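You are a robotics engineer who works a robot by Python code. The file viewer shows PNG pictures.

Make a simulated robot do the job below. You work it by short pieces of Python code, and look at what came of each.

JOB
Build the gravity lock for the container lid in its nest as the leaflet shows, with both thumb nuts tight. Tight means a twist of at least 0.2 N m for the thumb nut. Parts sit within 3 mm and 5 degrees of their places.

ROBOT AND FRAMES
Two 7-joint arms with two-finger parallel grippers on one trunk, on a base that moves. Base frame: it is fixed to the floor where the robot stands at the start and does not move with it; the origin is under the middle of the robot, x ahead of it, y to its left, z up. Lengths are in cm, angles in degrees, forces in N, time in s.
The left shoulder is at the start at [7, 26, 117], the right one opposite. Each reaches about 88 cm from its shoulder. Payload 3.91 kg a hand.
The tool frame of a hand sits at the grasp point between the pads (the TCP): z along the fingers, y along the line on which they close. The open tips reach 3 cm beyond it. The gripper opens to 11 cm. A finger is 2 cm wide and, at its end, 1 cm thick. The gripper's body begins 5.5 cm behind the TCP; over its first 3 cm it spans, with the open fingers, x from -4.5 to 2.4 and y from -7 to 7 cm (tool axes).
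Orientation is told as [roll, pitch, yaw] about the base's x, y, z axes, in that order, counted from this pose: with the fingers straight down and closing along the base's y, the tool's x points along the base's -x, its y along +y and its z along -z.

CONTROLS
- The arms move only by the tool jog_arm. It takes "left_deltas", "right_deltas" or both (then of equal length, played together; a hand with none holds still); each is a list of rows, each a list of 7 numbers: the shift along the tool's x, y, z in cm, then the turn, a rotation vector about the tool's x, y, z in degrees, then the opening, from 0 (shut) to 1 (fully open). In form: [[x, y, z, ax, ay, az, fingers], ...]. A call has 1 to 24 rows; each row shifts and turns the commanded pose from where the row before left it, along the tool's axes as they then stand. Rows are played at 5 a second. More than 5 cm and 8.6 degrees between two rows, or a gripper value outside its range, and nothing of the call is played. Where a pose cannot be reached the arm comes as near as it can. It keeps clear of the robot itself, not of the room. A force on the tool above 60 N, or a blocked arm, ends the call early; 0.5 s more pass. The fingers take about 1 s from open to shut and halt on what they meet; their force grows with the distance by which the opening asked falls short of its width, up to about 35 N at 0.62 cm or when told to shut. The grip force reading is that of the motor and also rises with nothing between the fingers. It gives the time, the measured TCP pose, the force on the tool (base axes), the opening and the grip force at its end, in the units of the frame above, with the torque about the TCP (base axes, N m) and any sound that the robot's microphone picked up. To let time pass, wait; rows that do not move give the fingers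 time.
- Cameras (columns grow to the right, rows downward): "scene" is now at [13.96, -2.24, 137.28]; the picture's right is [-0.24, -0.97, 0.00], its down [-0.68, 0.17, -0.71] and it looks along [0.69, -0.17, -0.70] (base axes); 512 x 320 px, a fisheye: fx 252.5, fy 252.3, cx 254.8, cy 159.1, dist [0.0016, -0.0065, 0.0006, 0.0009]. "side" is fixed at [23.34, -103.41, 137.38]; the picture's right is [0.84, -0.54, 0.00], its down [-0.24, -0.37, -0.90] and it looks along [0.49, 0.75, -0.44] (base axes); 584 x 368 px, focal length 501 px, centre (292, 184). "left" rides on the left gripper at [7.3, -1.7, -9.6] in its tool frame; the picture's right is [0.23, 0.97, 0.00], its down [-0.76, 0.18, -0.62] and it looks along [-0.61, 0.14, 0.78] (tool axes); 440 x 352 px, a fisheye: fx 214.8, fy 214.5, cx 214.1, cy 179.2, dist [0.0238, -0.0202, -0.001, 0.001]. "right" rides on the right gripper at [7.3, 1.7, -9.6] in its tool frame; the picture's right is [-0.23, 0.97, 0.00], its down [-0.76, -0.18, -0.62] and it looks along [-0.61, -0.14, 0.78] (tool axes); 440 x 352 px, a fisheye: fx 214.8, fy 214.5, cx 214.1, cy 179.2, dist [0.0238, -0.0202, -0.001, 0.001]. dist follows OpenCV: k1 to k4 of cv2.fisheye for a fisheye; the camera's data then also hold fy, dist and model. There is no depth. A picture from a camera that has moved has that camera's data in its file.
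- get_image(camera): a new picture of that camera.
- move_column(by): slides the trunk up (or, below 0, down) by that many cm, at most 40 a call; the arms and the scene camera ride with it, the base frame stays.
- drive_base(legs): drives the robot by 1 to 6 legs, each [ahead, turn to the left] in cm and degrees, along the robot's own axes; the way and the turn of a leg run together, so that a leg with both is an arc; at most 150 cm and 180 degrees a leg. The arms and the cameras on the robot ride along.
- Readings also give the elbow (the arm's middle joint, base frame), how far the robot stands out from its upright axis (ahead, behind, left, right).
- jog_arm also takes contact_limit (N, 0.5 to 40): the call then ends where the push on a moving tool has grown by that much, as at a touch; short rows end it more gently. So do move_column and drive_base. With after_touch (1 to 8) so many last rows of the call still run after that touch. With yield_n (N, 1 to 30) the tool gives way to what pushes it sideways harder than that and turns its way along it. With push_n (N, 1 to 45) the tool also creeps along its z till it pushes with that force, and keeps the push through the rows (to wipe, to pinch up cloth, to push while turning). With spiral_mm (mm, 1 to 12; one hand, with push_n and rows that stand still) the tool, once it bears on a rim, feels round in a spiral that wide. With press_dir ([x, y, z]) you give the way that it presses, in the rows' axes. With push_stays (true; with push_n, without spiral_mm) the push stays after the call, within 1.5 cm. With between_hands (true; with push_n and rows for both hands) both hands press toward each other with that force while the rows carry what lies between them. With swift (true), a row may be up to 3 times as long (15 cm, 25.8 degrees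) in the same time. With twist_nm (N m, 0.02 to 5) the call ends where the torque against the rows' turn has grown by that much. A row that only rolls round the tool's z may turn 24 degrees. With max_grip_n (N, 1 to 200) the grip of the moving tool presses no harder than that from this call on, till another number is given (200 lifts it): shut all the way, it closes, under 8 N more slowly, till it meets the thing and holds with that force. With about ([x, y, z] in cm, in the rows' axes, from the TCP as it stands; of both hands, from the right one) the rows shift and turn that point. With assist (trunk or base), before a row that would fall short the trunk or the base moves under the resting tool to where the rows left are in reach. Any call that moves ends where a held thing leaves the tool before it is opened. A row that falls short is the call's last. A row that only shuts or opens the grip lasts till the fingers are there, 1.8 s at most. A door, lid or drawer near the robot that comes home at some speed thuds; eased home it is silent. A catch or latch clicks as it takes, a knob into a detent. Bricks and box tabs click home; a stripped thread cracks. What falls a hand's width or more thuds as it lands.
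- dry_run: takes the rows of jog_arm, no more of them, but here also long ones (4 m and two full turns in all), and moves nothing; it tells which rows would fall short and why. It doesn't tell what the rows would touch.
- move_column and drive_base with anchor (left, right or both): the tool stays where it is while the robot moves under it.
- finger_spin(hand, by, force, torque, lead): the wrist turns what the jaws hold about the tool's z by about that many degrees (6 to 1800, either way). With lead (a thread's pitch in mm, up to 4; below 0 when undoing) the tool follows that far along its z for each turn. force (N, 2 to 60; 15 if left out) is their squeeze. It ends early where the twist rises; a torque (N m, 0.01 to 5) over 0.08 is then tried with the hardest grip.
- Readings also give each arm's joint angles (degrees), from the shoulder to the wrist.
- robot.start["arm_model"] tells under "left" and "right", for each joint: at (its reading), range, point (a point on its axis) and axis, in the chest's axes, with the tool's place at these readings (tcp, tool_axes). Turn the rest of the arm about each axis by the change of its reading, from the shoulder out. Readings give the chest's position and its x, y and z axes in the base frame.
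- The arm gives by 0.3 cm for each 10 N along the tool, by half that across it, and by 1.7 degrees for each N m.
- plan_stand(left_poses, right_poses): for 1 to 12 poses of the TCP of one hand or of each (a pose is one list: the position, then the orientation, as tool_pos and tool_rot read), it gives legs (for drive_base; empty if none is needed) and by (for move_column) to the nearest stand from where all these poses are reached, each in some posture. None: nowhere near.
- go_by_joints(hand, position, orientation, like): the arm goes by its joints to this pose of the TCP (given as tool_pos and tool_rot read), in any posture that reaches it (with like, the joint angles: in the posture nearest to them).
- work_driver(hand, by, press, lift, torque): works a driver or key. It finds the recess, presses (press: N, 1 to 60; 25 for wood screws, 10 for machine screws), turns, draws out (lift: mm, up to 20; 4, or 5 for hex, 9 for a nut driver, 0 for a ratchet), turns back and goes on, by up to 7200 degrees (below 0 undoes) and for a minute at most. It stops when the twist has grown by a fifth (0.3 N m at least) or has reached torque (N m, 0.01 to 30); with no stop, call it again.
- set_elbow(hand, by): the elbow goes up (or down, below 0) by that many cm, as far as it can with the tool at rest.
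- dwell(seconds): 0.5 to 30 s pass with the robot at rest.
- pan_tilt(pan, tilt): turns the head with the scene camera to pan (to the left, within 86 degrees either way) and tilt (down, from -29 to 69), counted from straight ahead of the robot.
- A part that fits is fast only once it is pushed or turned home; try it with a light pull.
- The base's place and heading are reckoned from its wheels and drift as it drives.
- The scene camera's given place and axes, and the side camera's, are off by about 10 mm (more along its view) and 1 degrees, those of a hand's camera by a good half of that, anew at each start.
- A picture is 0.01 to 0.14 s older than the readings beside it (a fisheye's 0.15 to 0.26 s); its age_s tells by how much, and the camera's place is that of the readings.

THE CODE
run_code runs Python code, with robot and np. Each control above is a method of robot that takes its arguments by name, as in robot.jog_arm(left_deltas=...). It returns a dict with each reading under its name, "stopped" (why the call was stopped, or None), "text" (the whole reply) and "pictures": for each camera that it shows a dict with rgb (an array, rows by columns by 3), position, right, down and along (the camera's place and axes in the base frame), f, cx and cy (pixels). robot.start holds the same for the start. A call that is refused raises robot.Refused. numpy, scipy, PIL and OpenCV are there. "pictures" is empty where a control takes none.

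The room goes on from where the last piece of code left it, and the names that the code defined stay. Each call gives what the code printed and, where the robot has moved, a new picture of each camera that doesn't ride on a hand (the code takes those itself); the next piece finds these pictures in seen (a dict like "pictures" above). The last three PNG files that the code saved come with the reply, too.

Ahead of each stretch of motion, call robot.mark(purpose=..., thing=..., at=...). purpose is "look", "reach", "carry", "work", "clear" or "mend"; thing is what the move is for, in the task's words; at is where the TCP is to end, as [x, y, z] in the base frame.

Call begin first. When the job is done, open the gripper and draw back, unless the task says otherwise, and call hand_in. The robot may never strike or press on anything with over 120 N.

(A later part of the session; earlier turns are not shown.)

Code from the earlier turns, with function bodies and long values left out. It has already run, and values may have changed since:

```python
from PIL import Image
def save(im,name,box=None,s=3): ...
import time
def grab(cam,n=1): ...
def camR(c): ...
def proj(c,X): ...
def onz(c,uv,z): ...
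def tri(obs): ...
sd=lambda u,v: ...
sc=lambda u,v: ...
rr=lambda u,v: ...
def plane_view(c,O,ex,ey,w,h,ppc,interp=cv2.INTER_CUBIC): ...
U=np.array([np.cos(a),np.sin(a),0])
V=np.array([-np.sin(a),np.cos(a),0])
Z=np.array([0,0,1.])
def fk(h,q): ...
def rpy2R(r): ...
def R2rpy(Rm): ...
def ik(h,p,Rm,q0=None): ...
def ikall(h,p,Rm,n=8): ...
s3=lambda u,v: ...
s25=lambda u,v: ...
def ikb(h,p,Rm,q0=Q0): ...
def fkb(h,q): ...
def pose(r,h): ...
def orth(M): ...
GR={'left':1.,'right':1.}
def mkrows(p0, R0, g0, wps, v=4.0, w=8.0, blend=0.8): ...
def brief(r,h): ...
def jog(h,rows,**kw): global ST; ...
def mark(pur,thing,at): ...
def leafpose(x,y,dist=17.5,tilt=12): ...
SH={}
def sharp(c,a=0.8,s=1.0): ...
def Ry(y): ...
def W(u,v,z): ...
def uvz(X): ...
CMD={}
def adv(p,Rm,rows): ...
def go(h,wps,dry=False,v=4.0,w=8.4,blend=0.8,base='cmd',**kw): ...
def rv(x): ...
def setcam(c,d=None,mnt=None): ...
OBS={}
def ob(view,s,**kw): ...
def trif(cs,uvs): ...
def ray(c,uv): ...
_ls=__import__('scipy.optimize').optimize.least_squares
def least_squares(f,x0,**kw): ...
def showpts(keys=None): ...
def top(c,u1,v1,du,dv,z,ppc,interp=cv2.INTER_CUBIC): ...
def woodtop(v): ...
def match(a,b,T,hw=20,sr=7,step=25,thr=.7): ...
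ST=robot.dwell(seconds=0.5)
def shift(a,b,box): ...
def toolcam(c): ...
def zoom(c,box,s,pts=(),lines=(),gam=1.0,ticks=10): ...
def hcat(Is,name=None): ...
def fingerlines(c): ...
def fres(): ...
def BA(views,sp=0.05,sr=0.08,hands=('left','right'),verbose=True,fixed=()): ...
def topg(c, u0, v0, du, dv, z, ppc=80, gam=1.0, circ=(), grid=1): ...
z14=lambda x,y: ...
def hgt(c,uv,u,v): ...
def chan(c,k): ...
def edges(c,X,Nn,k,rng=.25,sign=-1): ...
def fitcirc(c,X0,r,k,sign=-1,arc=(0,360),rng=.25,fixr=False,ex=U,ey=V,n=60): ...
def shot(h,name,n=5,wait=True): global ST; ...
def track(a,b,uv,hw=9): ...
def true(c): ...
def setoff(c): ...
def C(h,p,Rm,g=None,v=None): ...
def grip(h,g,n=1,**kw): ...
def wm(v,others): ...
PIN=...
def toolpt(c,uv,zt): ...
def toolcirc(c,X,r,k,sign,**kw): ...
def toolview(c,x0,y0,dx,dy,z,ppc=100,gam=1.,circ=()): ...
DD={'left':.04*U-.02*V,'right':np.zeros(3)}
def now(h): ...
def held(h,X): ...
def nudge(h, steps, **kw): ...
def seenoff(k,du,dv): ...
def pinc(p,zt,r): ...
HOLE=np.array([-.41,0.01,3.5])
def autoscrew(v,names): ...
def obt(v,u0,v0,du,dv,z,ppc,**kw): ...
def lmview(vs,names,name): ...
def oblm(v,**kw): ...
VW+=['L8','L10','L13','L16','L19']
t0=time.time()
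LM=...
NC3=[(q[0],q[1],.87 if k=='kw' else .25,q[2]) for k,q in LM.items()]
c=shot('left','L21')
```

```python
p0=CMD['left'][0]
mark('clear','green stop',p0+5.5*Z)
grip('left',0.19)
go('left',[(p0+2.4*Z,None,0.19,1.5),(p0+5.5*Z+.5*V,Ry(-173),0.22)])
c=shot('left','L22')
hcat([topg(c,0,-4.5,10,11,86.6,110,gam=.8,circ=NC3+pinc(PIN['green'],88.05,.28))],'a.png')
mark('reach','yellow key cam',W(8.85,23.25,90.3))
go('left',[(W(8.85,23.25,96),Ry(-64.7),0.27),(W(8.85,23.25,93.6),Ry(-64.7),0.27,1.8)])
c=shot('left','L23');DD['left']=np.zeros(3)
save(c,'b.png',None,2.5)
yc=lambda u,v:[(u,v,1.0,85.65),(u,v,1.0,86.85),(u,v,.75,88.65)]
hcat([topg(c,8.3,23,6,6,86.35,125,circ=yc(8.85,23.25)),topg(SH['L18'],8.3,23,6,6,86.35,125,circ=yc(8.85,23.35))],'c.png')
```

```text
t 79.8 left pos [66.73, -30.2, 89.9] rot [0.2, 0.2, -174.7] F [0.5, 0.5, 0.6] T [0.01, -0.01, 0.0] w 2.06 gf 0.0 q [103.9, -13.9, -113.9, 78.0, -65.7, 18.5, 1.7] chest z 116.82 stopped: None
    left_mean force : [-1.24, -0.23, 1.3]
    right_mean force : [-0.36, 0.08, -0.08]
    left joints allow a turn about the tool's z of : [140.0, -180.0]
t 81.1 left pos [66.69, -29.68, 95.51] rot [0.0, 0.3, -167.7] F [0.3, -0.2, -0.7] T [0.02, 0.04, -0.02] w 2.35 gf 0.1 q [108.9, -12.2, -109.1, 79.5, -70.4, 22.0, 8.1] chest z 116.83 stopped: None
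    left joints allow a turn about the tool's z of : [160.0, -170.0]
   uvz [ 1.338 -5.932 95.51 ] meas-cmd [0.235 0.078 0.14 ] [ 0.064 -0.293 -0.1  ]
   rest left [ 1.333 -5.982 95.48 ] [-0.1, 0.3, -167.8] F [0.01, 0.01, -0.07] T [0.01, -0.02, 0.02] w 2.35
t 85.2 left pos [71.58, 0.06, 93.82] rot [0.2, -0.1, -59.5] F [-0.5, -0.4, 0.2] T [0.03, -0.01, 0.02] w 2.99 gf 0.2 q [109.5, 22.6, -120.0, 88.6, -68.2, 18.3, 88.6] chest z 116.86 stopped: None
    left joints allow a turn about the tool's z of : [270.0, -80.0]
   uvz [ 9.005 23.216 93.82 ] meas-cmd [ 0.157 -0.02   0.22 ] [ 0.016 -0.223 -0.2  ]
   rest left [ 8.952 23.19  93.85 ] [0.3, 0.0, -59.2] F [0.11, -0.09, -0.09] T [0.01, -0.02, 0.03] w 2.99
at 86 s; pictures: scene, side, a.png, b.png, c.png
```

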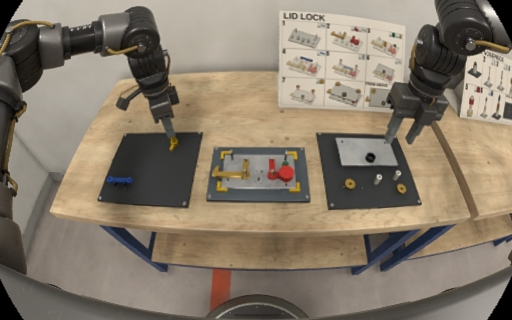

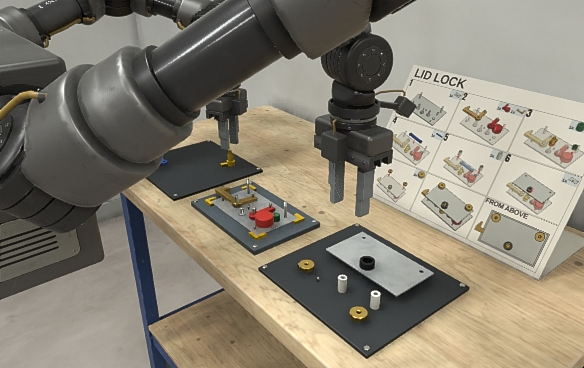

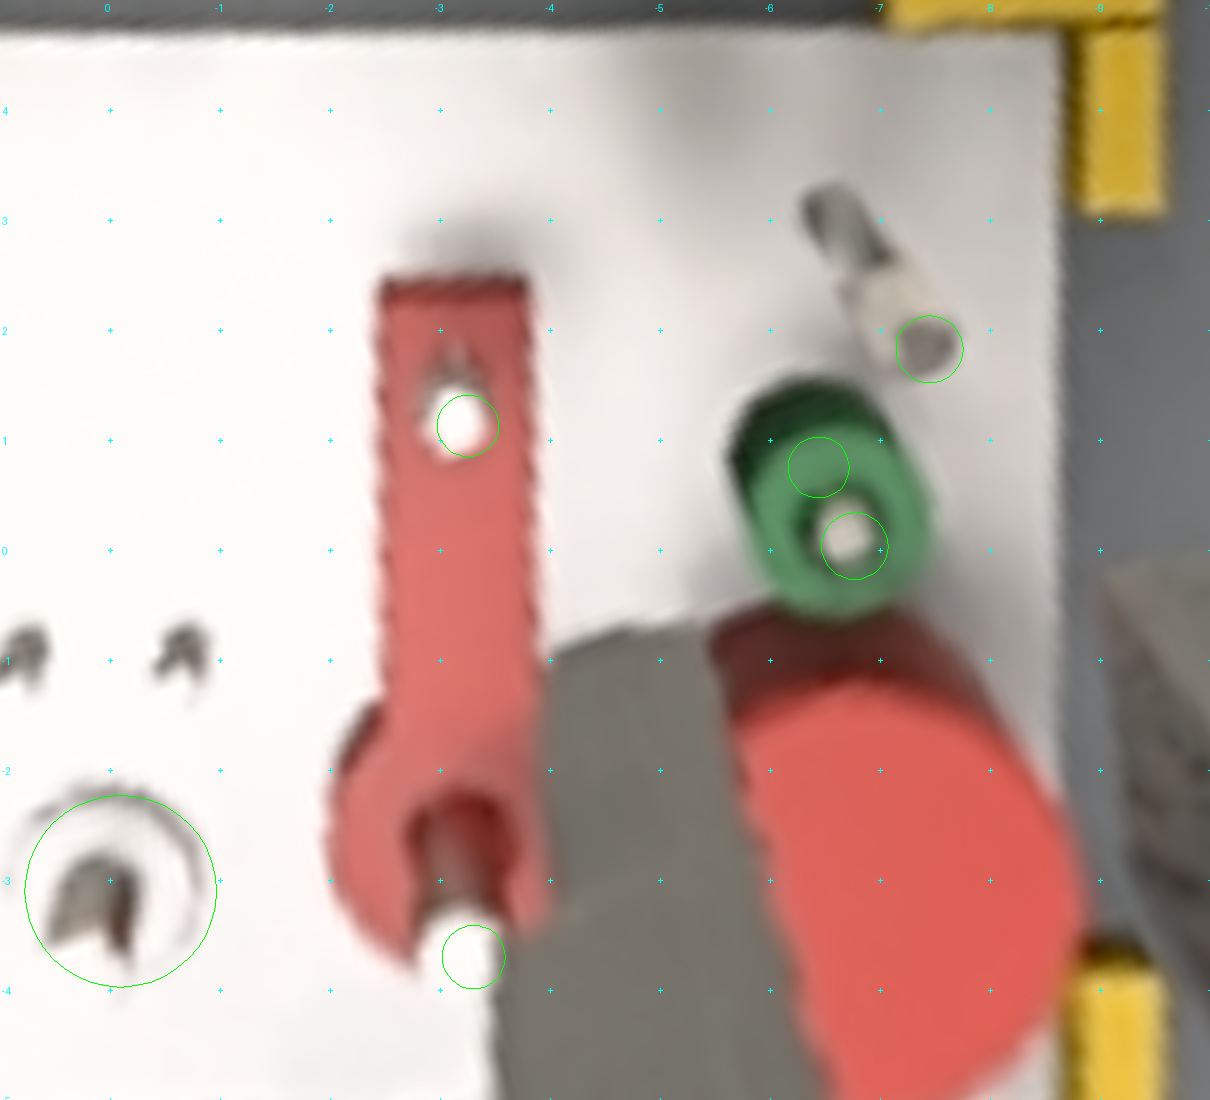

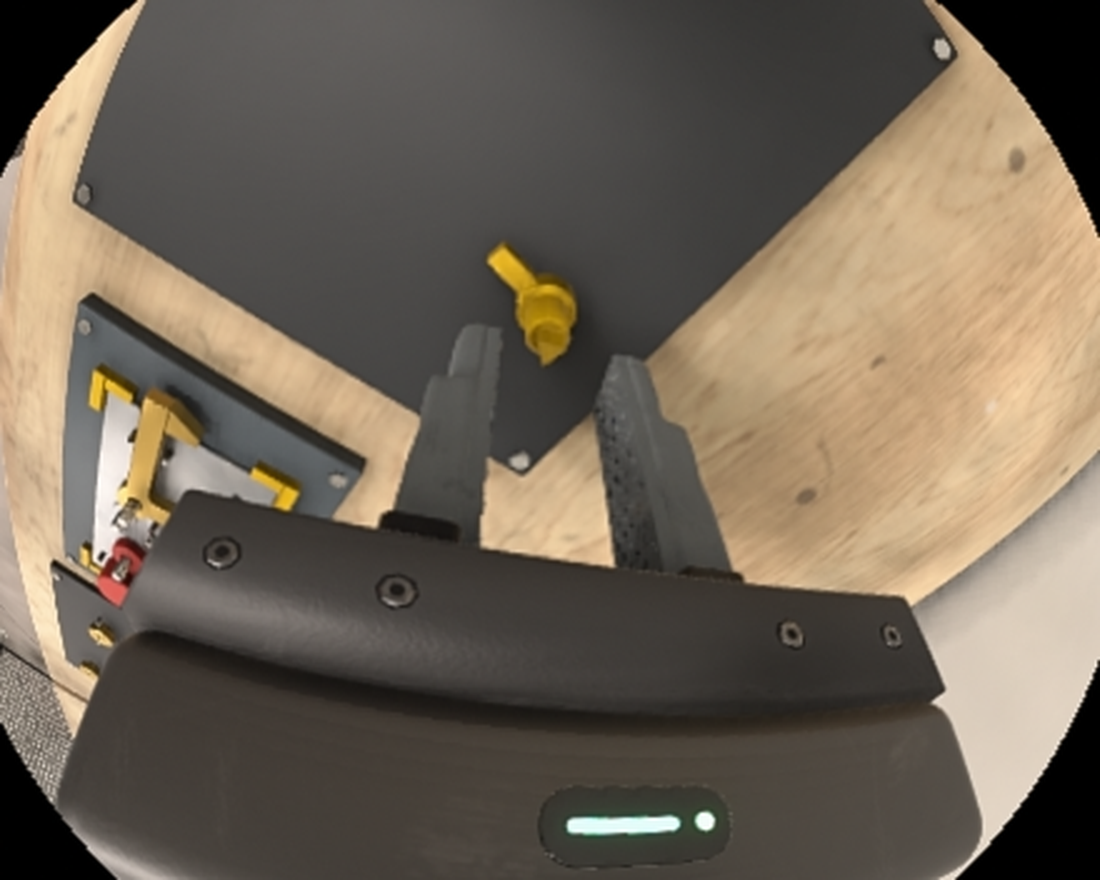

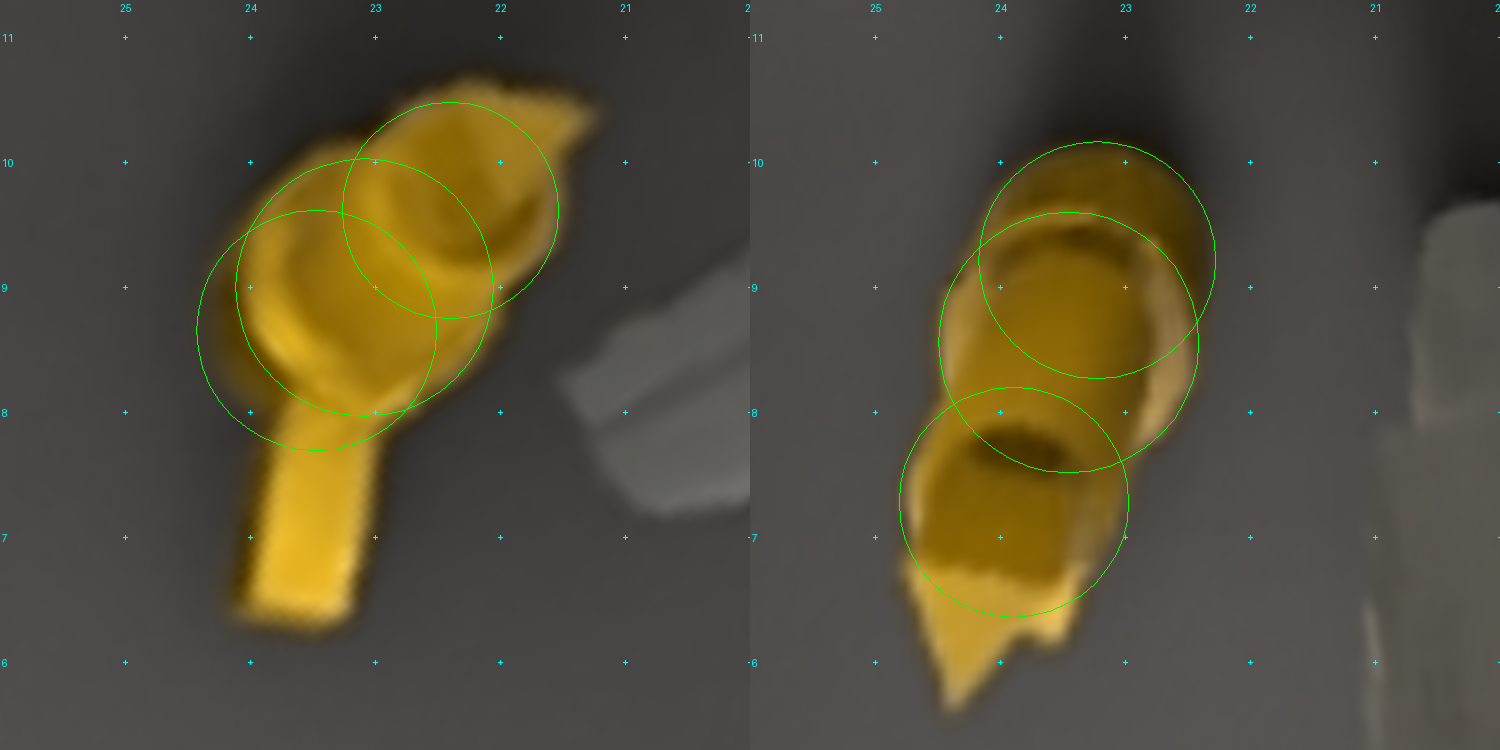

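```python
GR['left']=.235
nudge('left',[(0,0,-.9),(0,0,-1.3),(0,0,-.9),(0,0,-.45)])
c=shot('left','L24')
hcat([topg(c,8.7,23,6,6,86.35,140,circ=yc(8.94,23.21))],'c.png')
```

```text
t 86.9 left pos [71.43, 0.19, 90.37] rot [0.2, 0.0, -58.9] F [-0.4, 0.5, 0.2] T [-0.01, 0.0, -0.02] w 2.54 gf 0.0 q [105.5, 22.6, -120.3, 88.0, -66.3, 14.9, 88.9] chest z 116.86 stopped: None
    left joints allow a turn about the tool's z of : [270.0, -90.0]
   tcp [ 8.868 23.359 90.37 ] meas-cmd [0.007 0.11  0.32 ]
   rest left [ 8.867 23.349 90.37 ] [0.2, 0.0, -58.9] F [0.01, -0.16, 0.0] T [-0.02, -0.02, 0.0] w 2.54
at 87 s; pictures: scene, side, c.png
```

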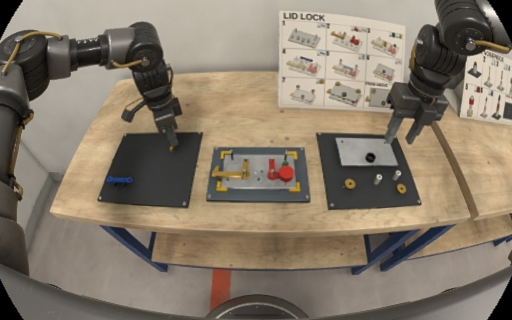

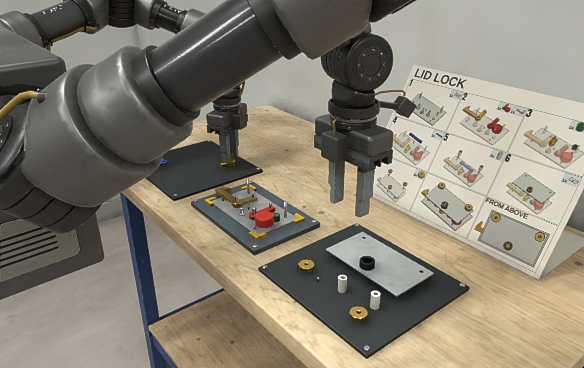

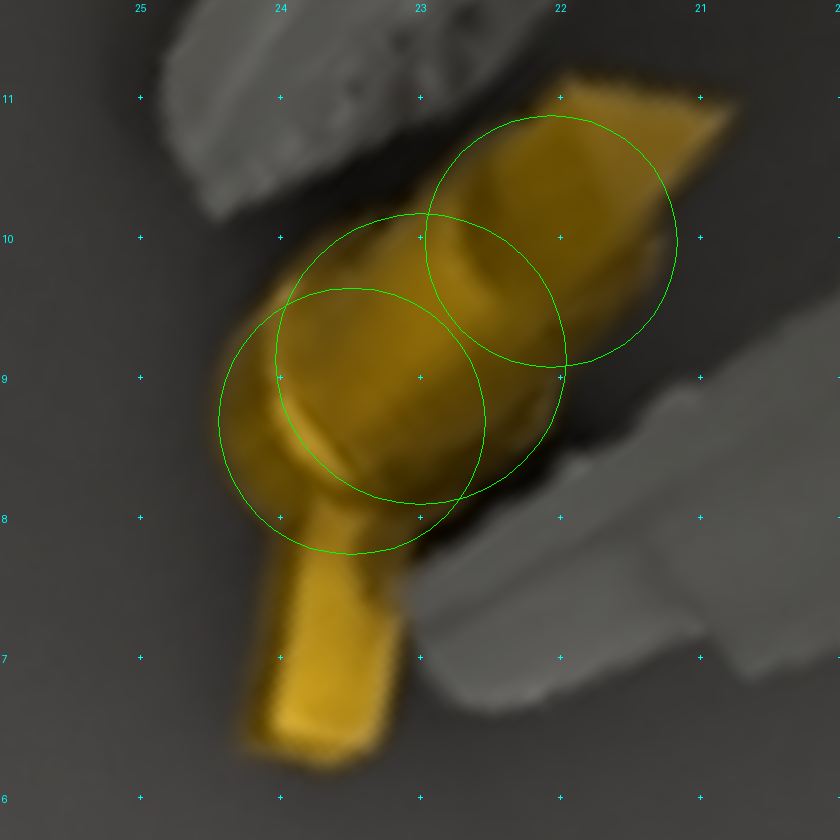

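```python
grip('left',0)
c=shot('left','L25');p,Rm=true(c)
hcat([topg(c,8.7,23,6,6,86.35,125,gam=.8,circ=yc(8.93,23.26)),topg(SH['L11'],8.7,23,6,6,86.35,125,gam=.8)],'c.png')
def fitline(c,A,B,k,sign,rng=.25,n=25):
    A=np.array(A);B=np.array(B);d=(B-A)/np.linalg.norm(B-A);nn=np.cross(Z,d);t=np.linspace(0,np.linalg.norm(B-A),n)
    e,m=edges(c,A+np.outer(t,d),np.tile(nn,(n,1)),k,rng,sign)
    s=_ls(lambda x:x[0]+x[1]*t-e,[0,0],loss='cauchy',f_scale=.03).x
    return uvz(A+nn*s[0])[:2],uvz(B+nn*(s[0]+s[1]*t[-1]))[:2],round(np.degrees(np.arctan2(d@V,d@U)+np.arctan(s[1])),2)
for k in ('L11','L23','L24','L25'):
    print(k,fitline(SH[k],W(7.6,23.88,86.35),W(6.6,24.05,86.35),'gold',1),fitline(SH[k],W(7.2 if k!='L11' else 7.7,23.15 if k!='L11' else 23.07,86.35),W(6.5,23.27,86.35),'gold',-1))
```

```text
t 88.2 left pos [71.45, 0.17, 90.36] rot [0.2, 0.1, -58.9] F [0.4, 1.3, 0.1] T [-0.03, -0.01, -0.01] w 1.22 gf 34.5 q [105.5, 22.5, -120.3, 87.9, -66.3, 15.0, 88.9] chest z 116.86 stopped: None
    left_mean force : [0.15, -0.14, 0.08]
    right_mean force : [-0.05, 0.13, -0.03]
    left joints allow a turn about the tool's z of : [270.0, -90.0]
   rest left [ 8.886 23.337 90.36 ] [0.2, 0.1, -58.9] F [-0.06, -0.06, 0.3] T [-0.01, 0.02, 0.0] w 1.22
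L11 (array([ 7.601, 23.887]), array([ 6.604, 24.076]), np.float64(169.28)) (array([ 7.7  , 23.069]), array([ 6.504, 23.297]), np.float64(169.2))
L23 (array([ 7.585, 23.791]), array([ 6.584, 23.958]), np.float64(170.54)) (array([ 7.19 , 23.093]), array([ 6.495, 23.242]), np.float64(167.96))
L24 (array([ 7.594, 23.846]), array([ 6.596, 24.029]), np.float64(169.59)) (array([ 7.202, 23.164]), array([ 6.505, 23.302]), np.float64(168.78))
L25 (array([ 7.593, 23.836]), array([ 6.594, 24.014]), np.float64(169.91)) (array([ 7.202, 23.16 ]), array([ 6.506, 23.305]), np.float64(168.28))
at 89 s; pictures: scene, side, c.png
```

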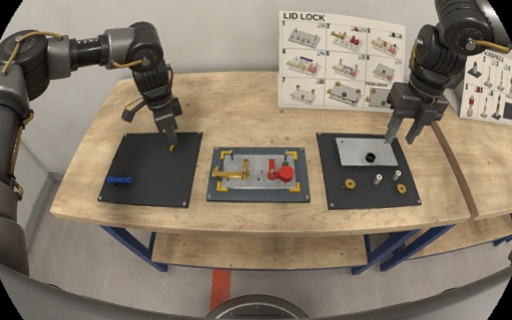

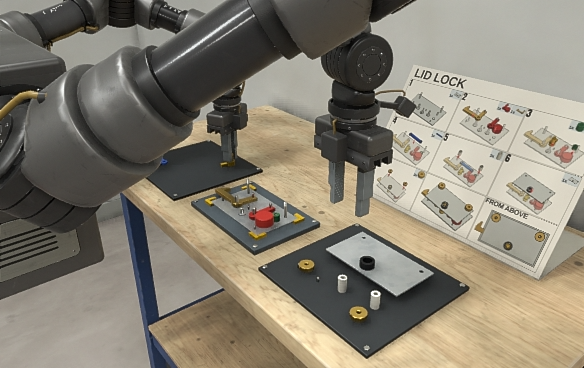

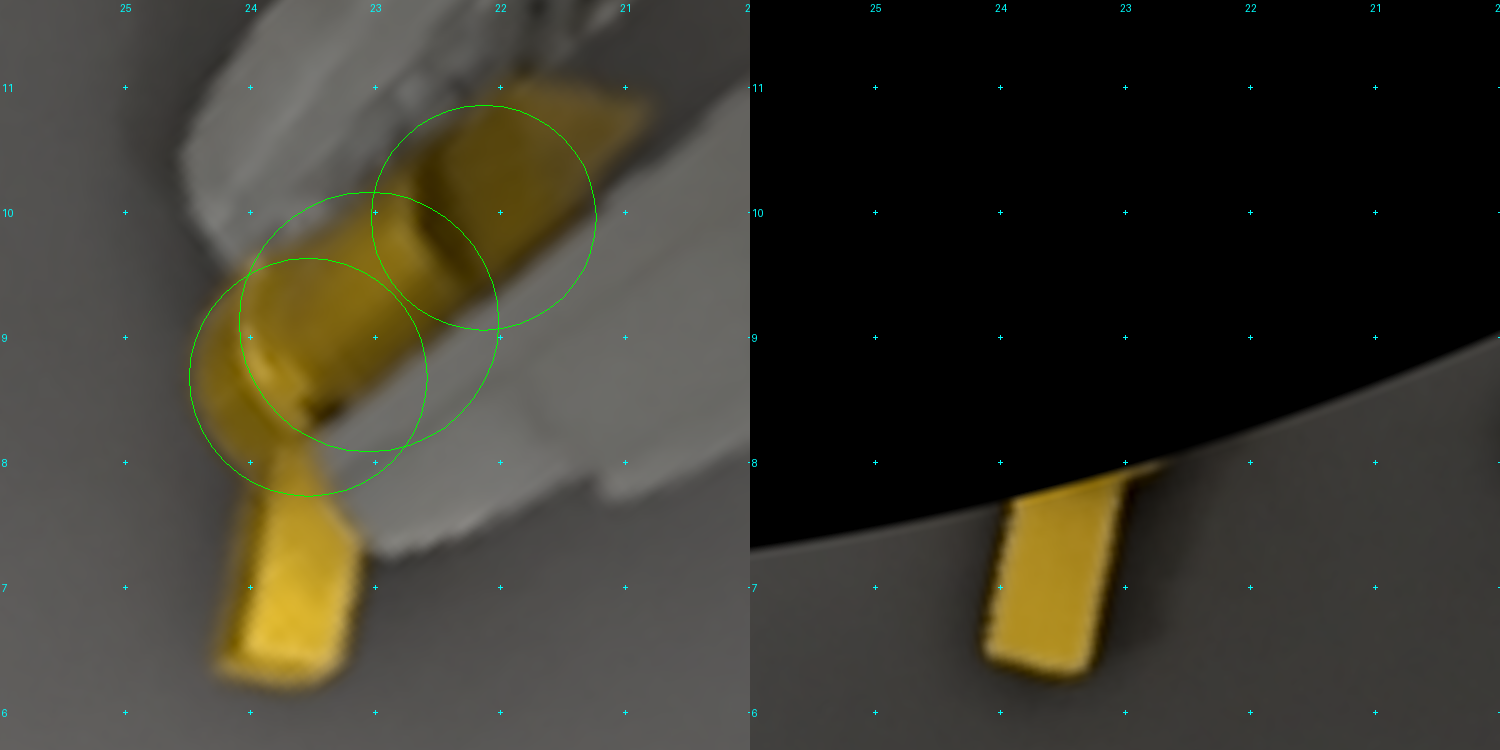

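```python
HOLE=np.array([-.12,0.0,4.73])
Rn=Ry(-233.2);pn=W(*PIN['key'],0)-Rn@HOLE*[1,1,0]
mark('carry','yellow key cam',pn+91.4*Z)
p0=CMD['left'][0]
go('left',[(p0+3*Z,Ry(-68),0,3),(W(7,19,97),Ry(-105),0),(pn+97*Z,Ry(-218),0),(pn+93.3*Z,Rn,0,1.8)],w=8.55)
c=shot('left','L26');print(uvz(pn),held('left',HOLE))
save(c,'a.png',None,2.5)
KS=[(-.97,.62,.2,87.1),(-.96,-.8,.2,87.1)]
hcat([topg(c,-1.3,0,8,10,86.6,135,gam=.9,circ=NC3+KS+[(*PIN['key'],.4,87.9)])],'b.png')
```

```text
t 93.6 left pos [61.68, -24.48, 93.25] rot [-0.3, -0.1, 132.5] F [-0.4, -0.8, 0.0] T [0.01, 0.01, -0.01] w 1.22 gf 35.0 q [119.0, -7.8, -124.4, 102.2, -47.4, 20.6, -35.3] chest z 116.67 stopped: None
    left joints allow a turn about the tool's z of : [140.0, -210.0]
   uvz [-3.161 -0.284 93.25 ] meas-cmd [-0.134 -0.101 -0.05 ] [ 0.276 -0.154  0.3  ]
   rest left [-3.047 -0.254 93.28 ] [-0.1, -0.1, 132.1] F [-0.16, 0.11, -0.75] T [0.02, -0.03, 0.01] w 1.22
[-3.018 -0.196  0.   ] [-3.117 -0.147 88.55 ]
at 94 s; pictures: scene, side, a.png, b.png
```

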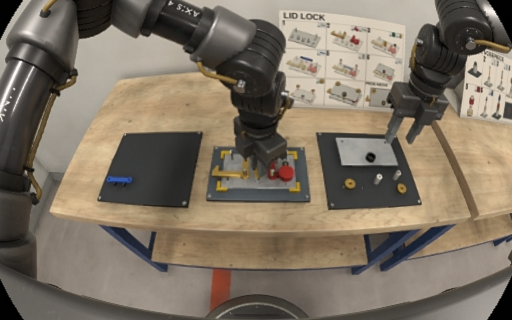

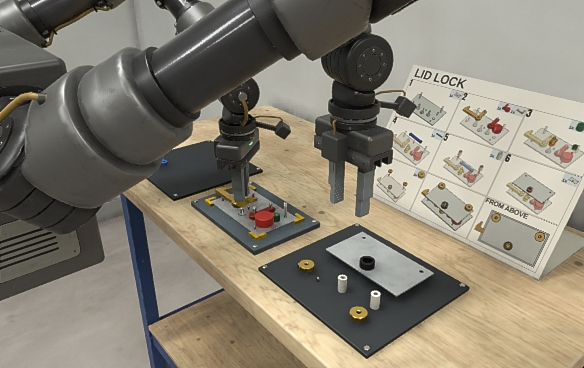

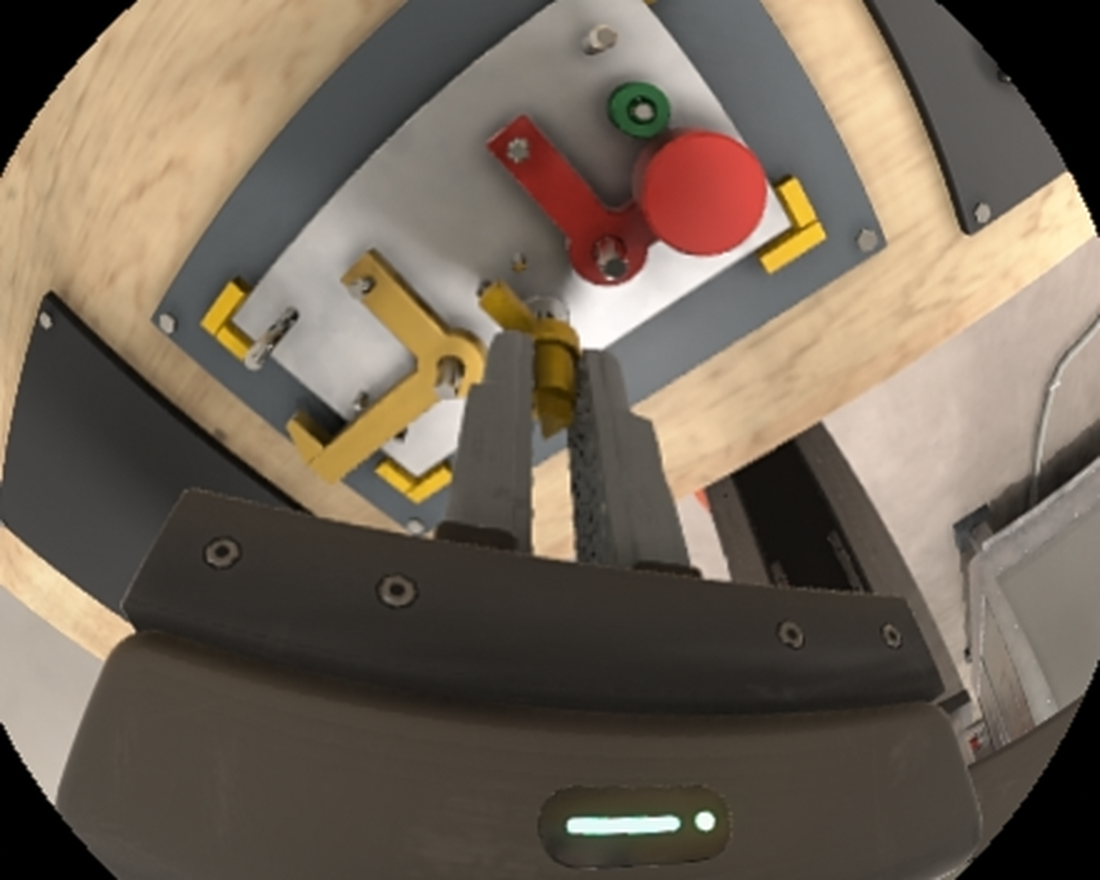

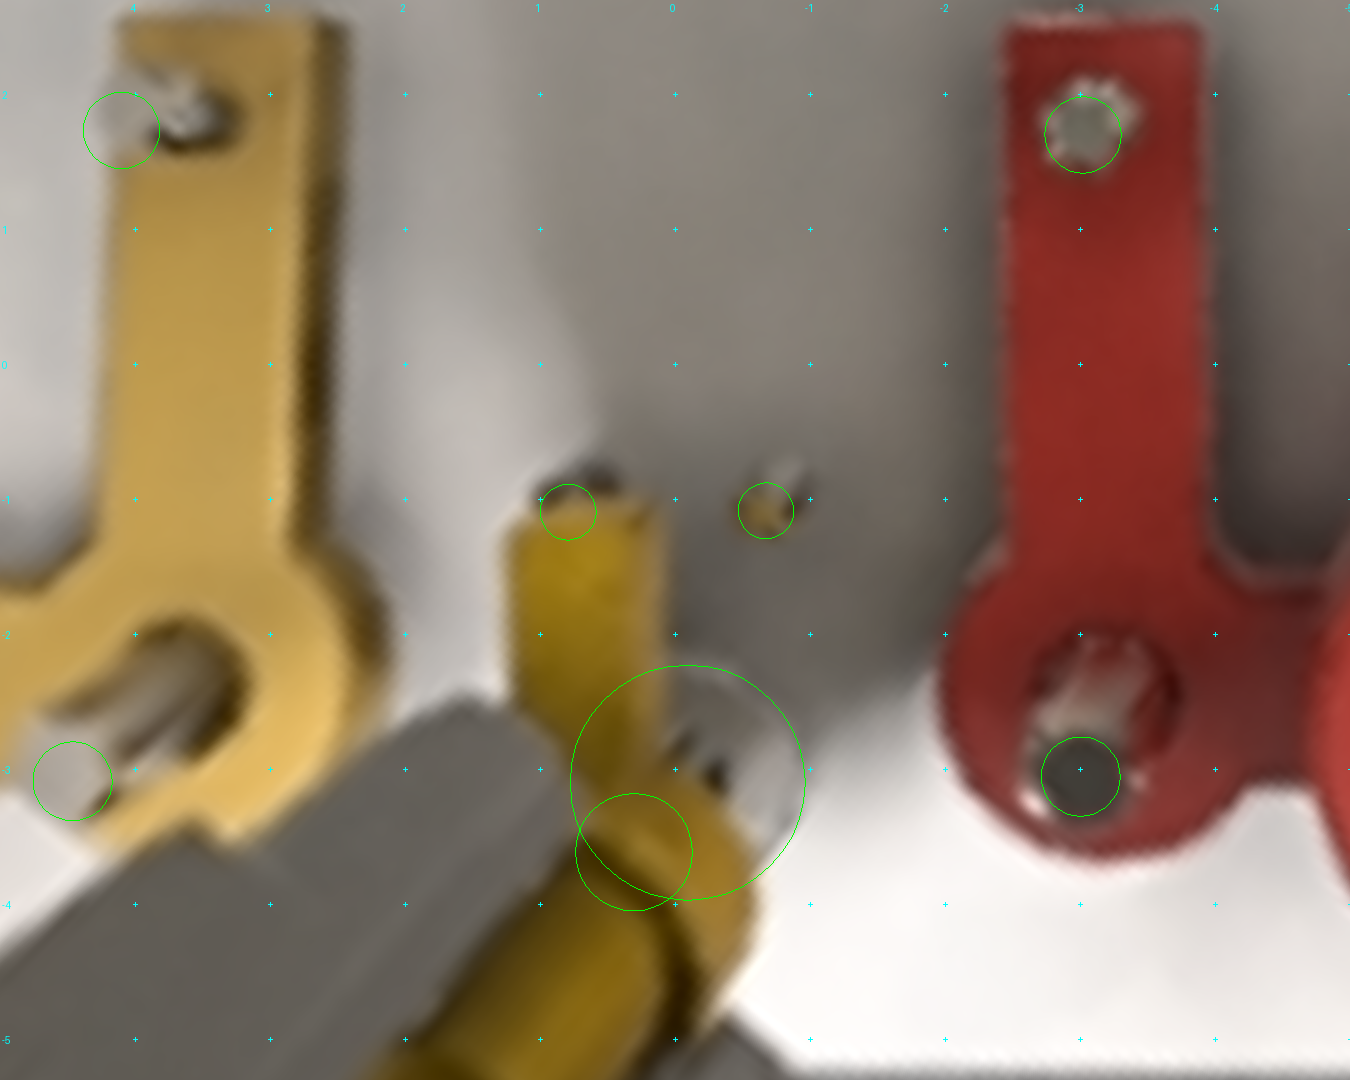

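```python
seenoff('L26',.02,0)
nudge('left',[(.05,.05,-.25)]+[(0,0,-.2)]*4+[(0,0,-.25)]*2+[(0,0,-.13)]*3,contact_limit=5)
c=shot('left','L27');print(held('left',HOLE))
hcat([topg(c,-1.3,0,8,10,86.6,135,gam=.9,circ=NC3+KS)],'b.png')
```

```text
t 96.4 left pos [61.88, -24.34, 91.44] rot [-0.2, -0.3, 132.2] F [-2.0, 0.2, 0.9] T [-0.01, 0.07, 0.02] w 1.22 gf 34.7 q [116.8, -8.2, -125.6, 101.4, -47.0, 19.1, -36.4] chest z 116.67 stopped: None
    left joints allow a turn about the tool's z of : [140.0, -220.0]
   tcp [-2.968 -0.163 91.44 ] meas-cmd [ 0.021 -0.015  0.08 ]
   rest left [-2.948 -0.163 91.44 ] [-0.2, -0.3, 132.2] F [-2.76, 0.75, 0.17] T [-0.02, 0.13, 0.01] w 1.22
[-3.042 -0.037 86.711]
at 97 s; pictures: scene, side, b.png
```

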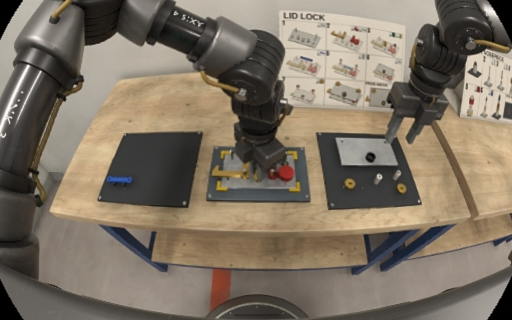

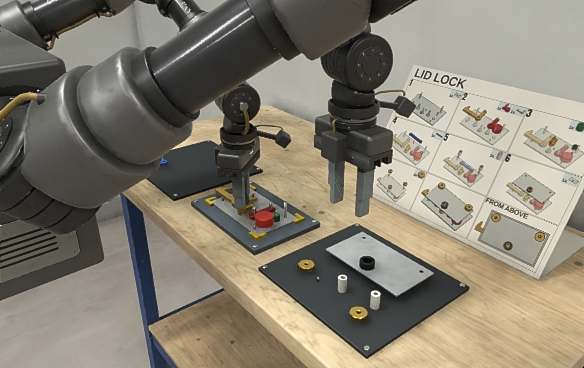

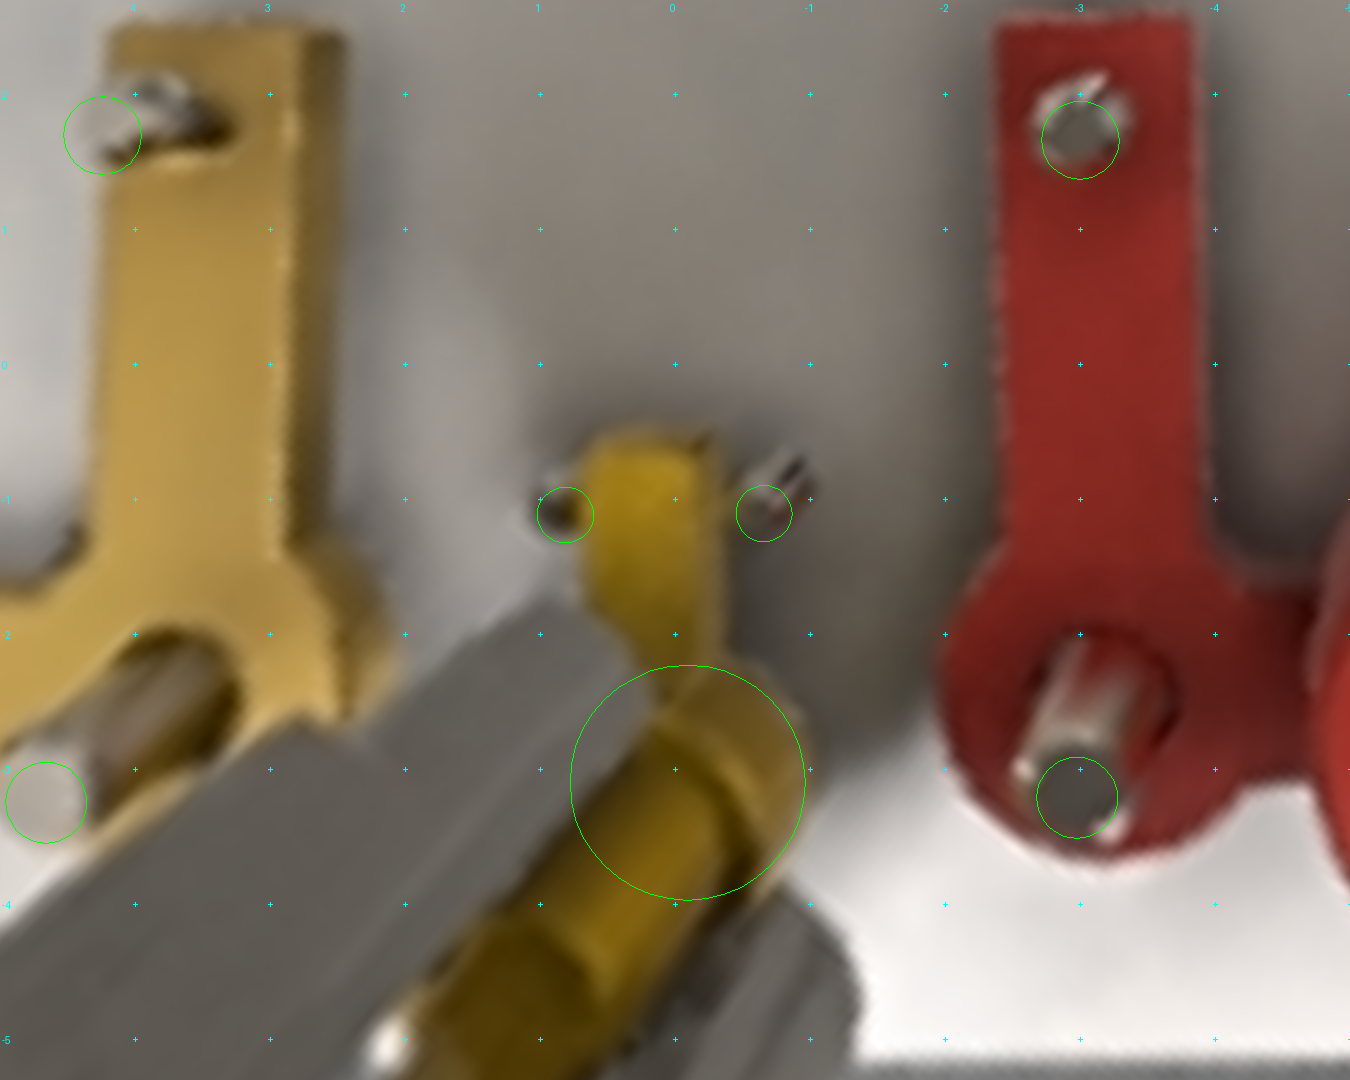

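```python
nudge('left',[(-.08,0,-.13)],contact_limit=6)
if 'left' not in CMD: CMD['left']=pose(ST,'left')
p0=CMD['left'][0]
mark('clear','yellow key cam',p0+5*Z)
grip('left',0.21)
go('left',[(p0+3*Z,None,0.21,1.8),(p0+5*Z+1*V,Ry(-238),0.25)])
c=shot('left','L28')
hcat([topg(c,-1.3,0,9,11,86.6,120,gam=.9,circ=NC3+KS)],'a.png')
mark('reach','blue link',W(-4.48,35.9,89.5))
go('left',[(W(-4.48,33,96),Ry(-266),0.27),(W(-4.48,35.9,93.5),Ry(-269.7),0.27),(W(-4.48,35.9,91.2),Ry(-269.7),0.27,1.6)])
c=shot('left','L29');DD['left']=np.zeros(3)
bc=lambda dv,du=0:[(-4.5+du,39.1+dv,.35),(-4.46+du,32.68+dv,.35),(-4.5+du,39.1+dv,.8),(-4.46+du,32.68+dv,.8)]
hcat([topg(c,-4.5,36,5,10,87.05,140,gam=.6,circ=bc(0))],'b.png')
I=Image.new('RGB',(1200,1200));I.paste(topg(SH['L11'],-4.5,36,5,10,86.6,120,gam=.5),(0,0));I.paste(topg(SH['L2'],-4.5,36,5,10,86.6,120,gam=.5),(0,600));I.save('c.png')
```

```text
t 97.4 left pos [61.94, -24.42, 91.27] rot [-0.1, -0.1, 132.2] F [-1.0, 0.3, -0.3] T [-0.04, 0.07, 0.01] w 1.22 gf 34.9 q [116.7, -8.2, -125.6, 101.6, -47.0, 18.7, -36.2] chest z 116.67 stopped: None
    left joints allow a turn about the tool's z of : [140.0, -220.0]
   tcp [-2.916 -0.249 91.27 ] meas-cmd [ 0.161 -0.088  0.04 ]
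t 98.2 left pos [61.84, -24.41, 91.25] rot [-0.1, -0.2, 132.2] F [0.0, -0.2, 0.5] T [-0.02, 0.0, -0.01] w 2.35 gf 0.1 q [116.6, -8.2, -125.6, 101.5, -47.0, 18.7, -36.3] chest z 116.67 stopped: None
    left_mean force : [-0.45, -0.02, 0.27]
    right_mean force : [-0.04, -0.32, 0.17]
    left joints allow a turn about the tool's z of : [140.0, -220.0]
t 99.7 left pos [61.56, -23.16, 96.43] rot [-0.2, 0.0, 127.3] F [0.9, 0.8, -1.8] T [-0.01, 0.01, 0.04] w 2.74 gf 0.0 q [122.7, -5.1, -123.0, 104.3, -48.1, 23.3, -40.9] chest z 116.67 stopped: None
    left joints allow a turn about the tool's z of : [140.0, -220.0]
   uvz [-3.156  1.042 96.43 ] meas-cmd [-0.125  0.177  0.2  ] [ 0.121 -0.159 -0.1  ]
   rest left [-3.166  1.043 96.43 ] [-0.3, 0.1, 127.4] F [0.08, 0.35, -0.28] T [0.0, 0.01, -0.03] w 2.74
t 103.1 left pos [56.91, 11.38, 91.56] rot [-0.4, 0.1, 95.7] F [0.4, 0.0, 0.7] T [0.04, -0.03, 0.0] w 3.05 gf 0.0 q [115.6, 48.6, -126.3, 120.0, -67.3, 6.0, -113.8] chest z 116.81 stopped: None
    left joints allow a turn about the tool's z of : [60.0, -280.0]
   uvz [-4.535 35.866 91.56 ] meas-cmd [-0.051 -0.039  0.36 ] [-0.06  -0.408  0.   ]
   rest left [-4.522 35.895 91.53 ] [-0.4, 0.1, 95.7] F [-0.16, -0.13, 0.11] T [0.04, -0.01, -0.02] w 3.05
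at 104 s; pictures: scene, side, a.png, b.png, c.png
```

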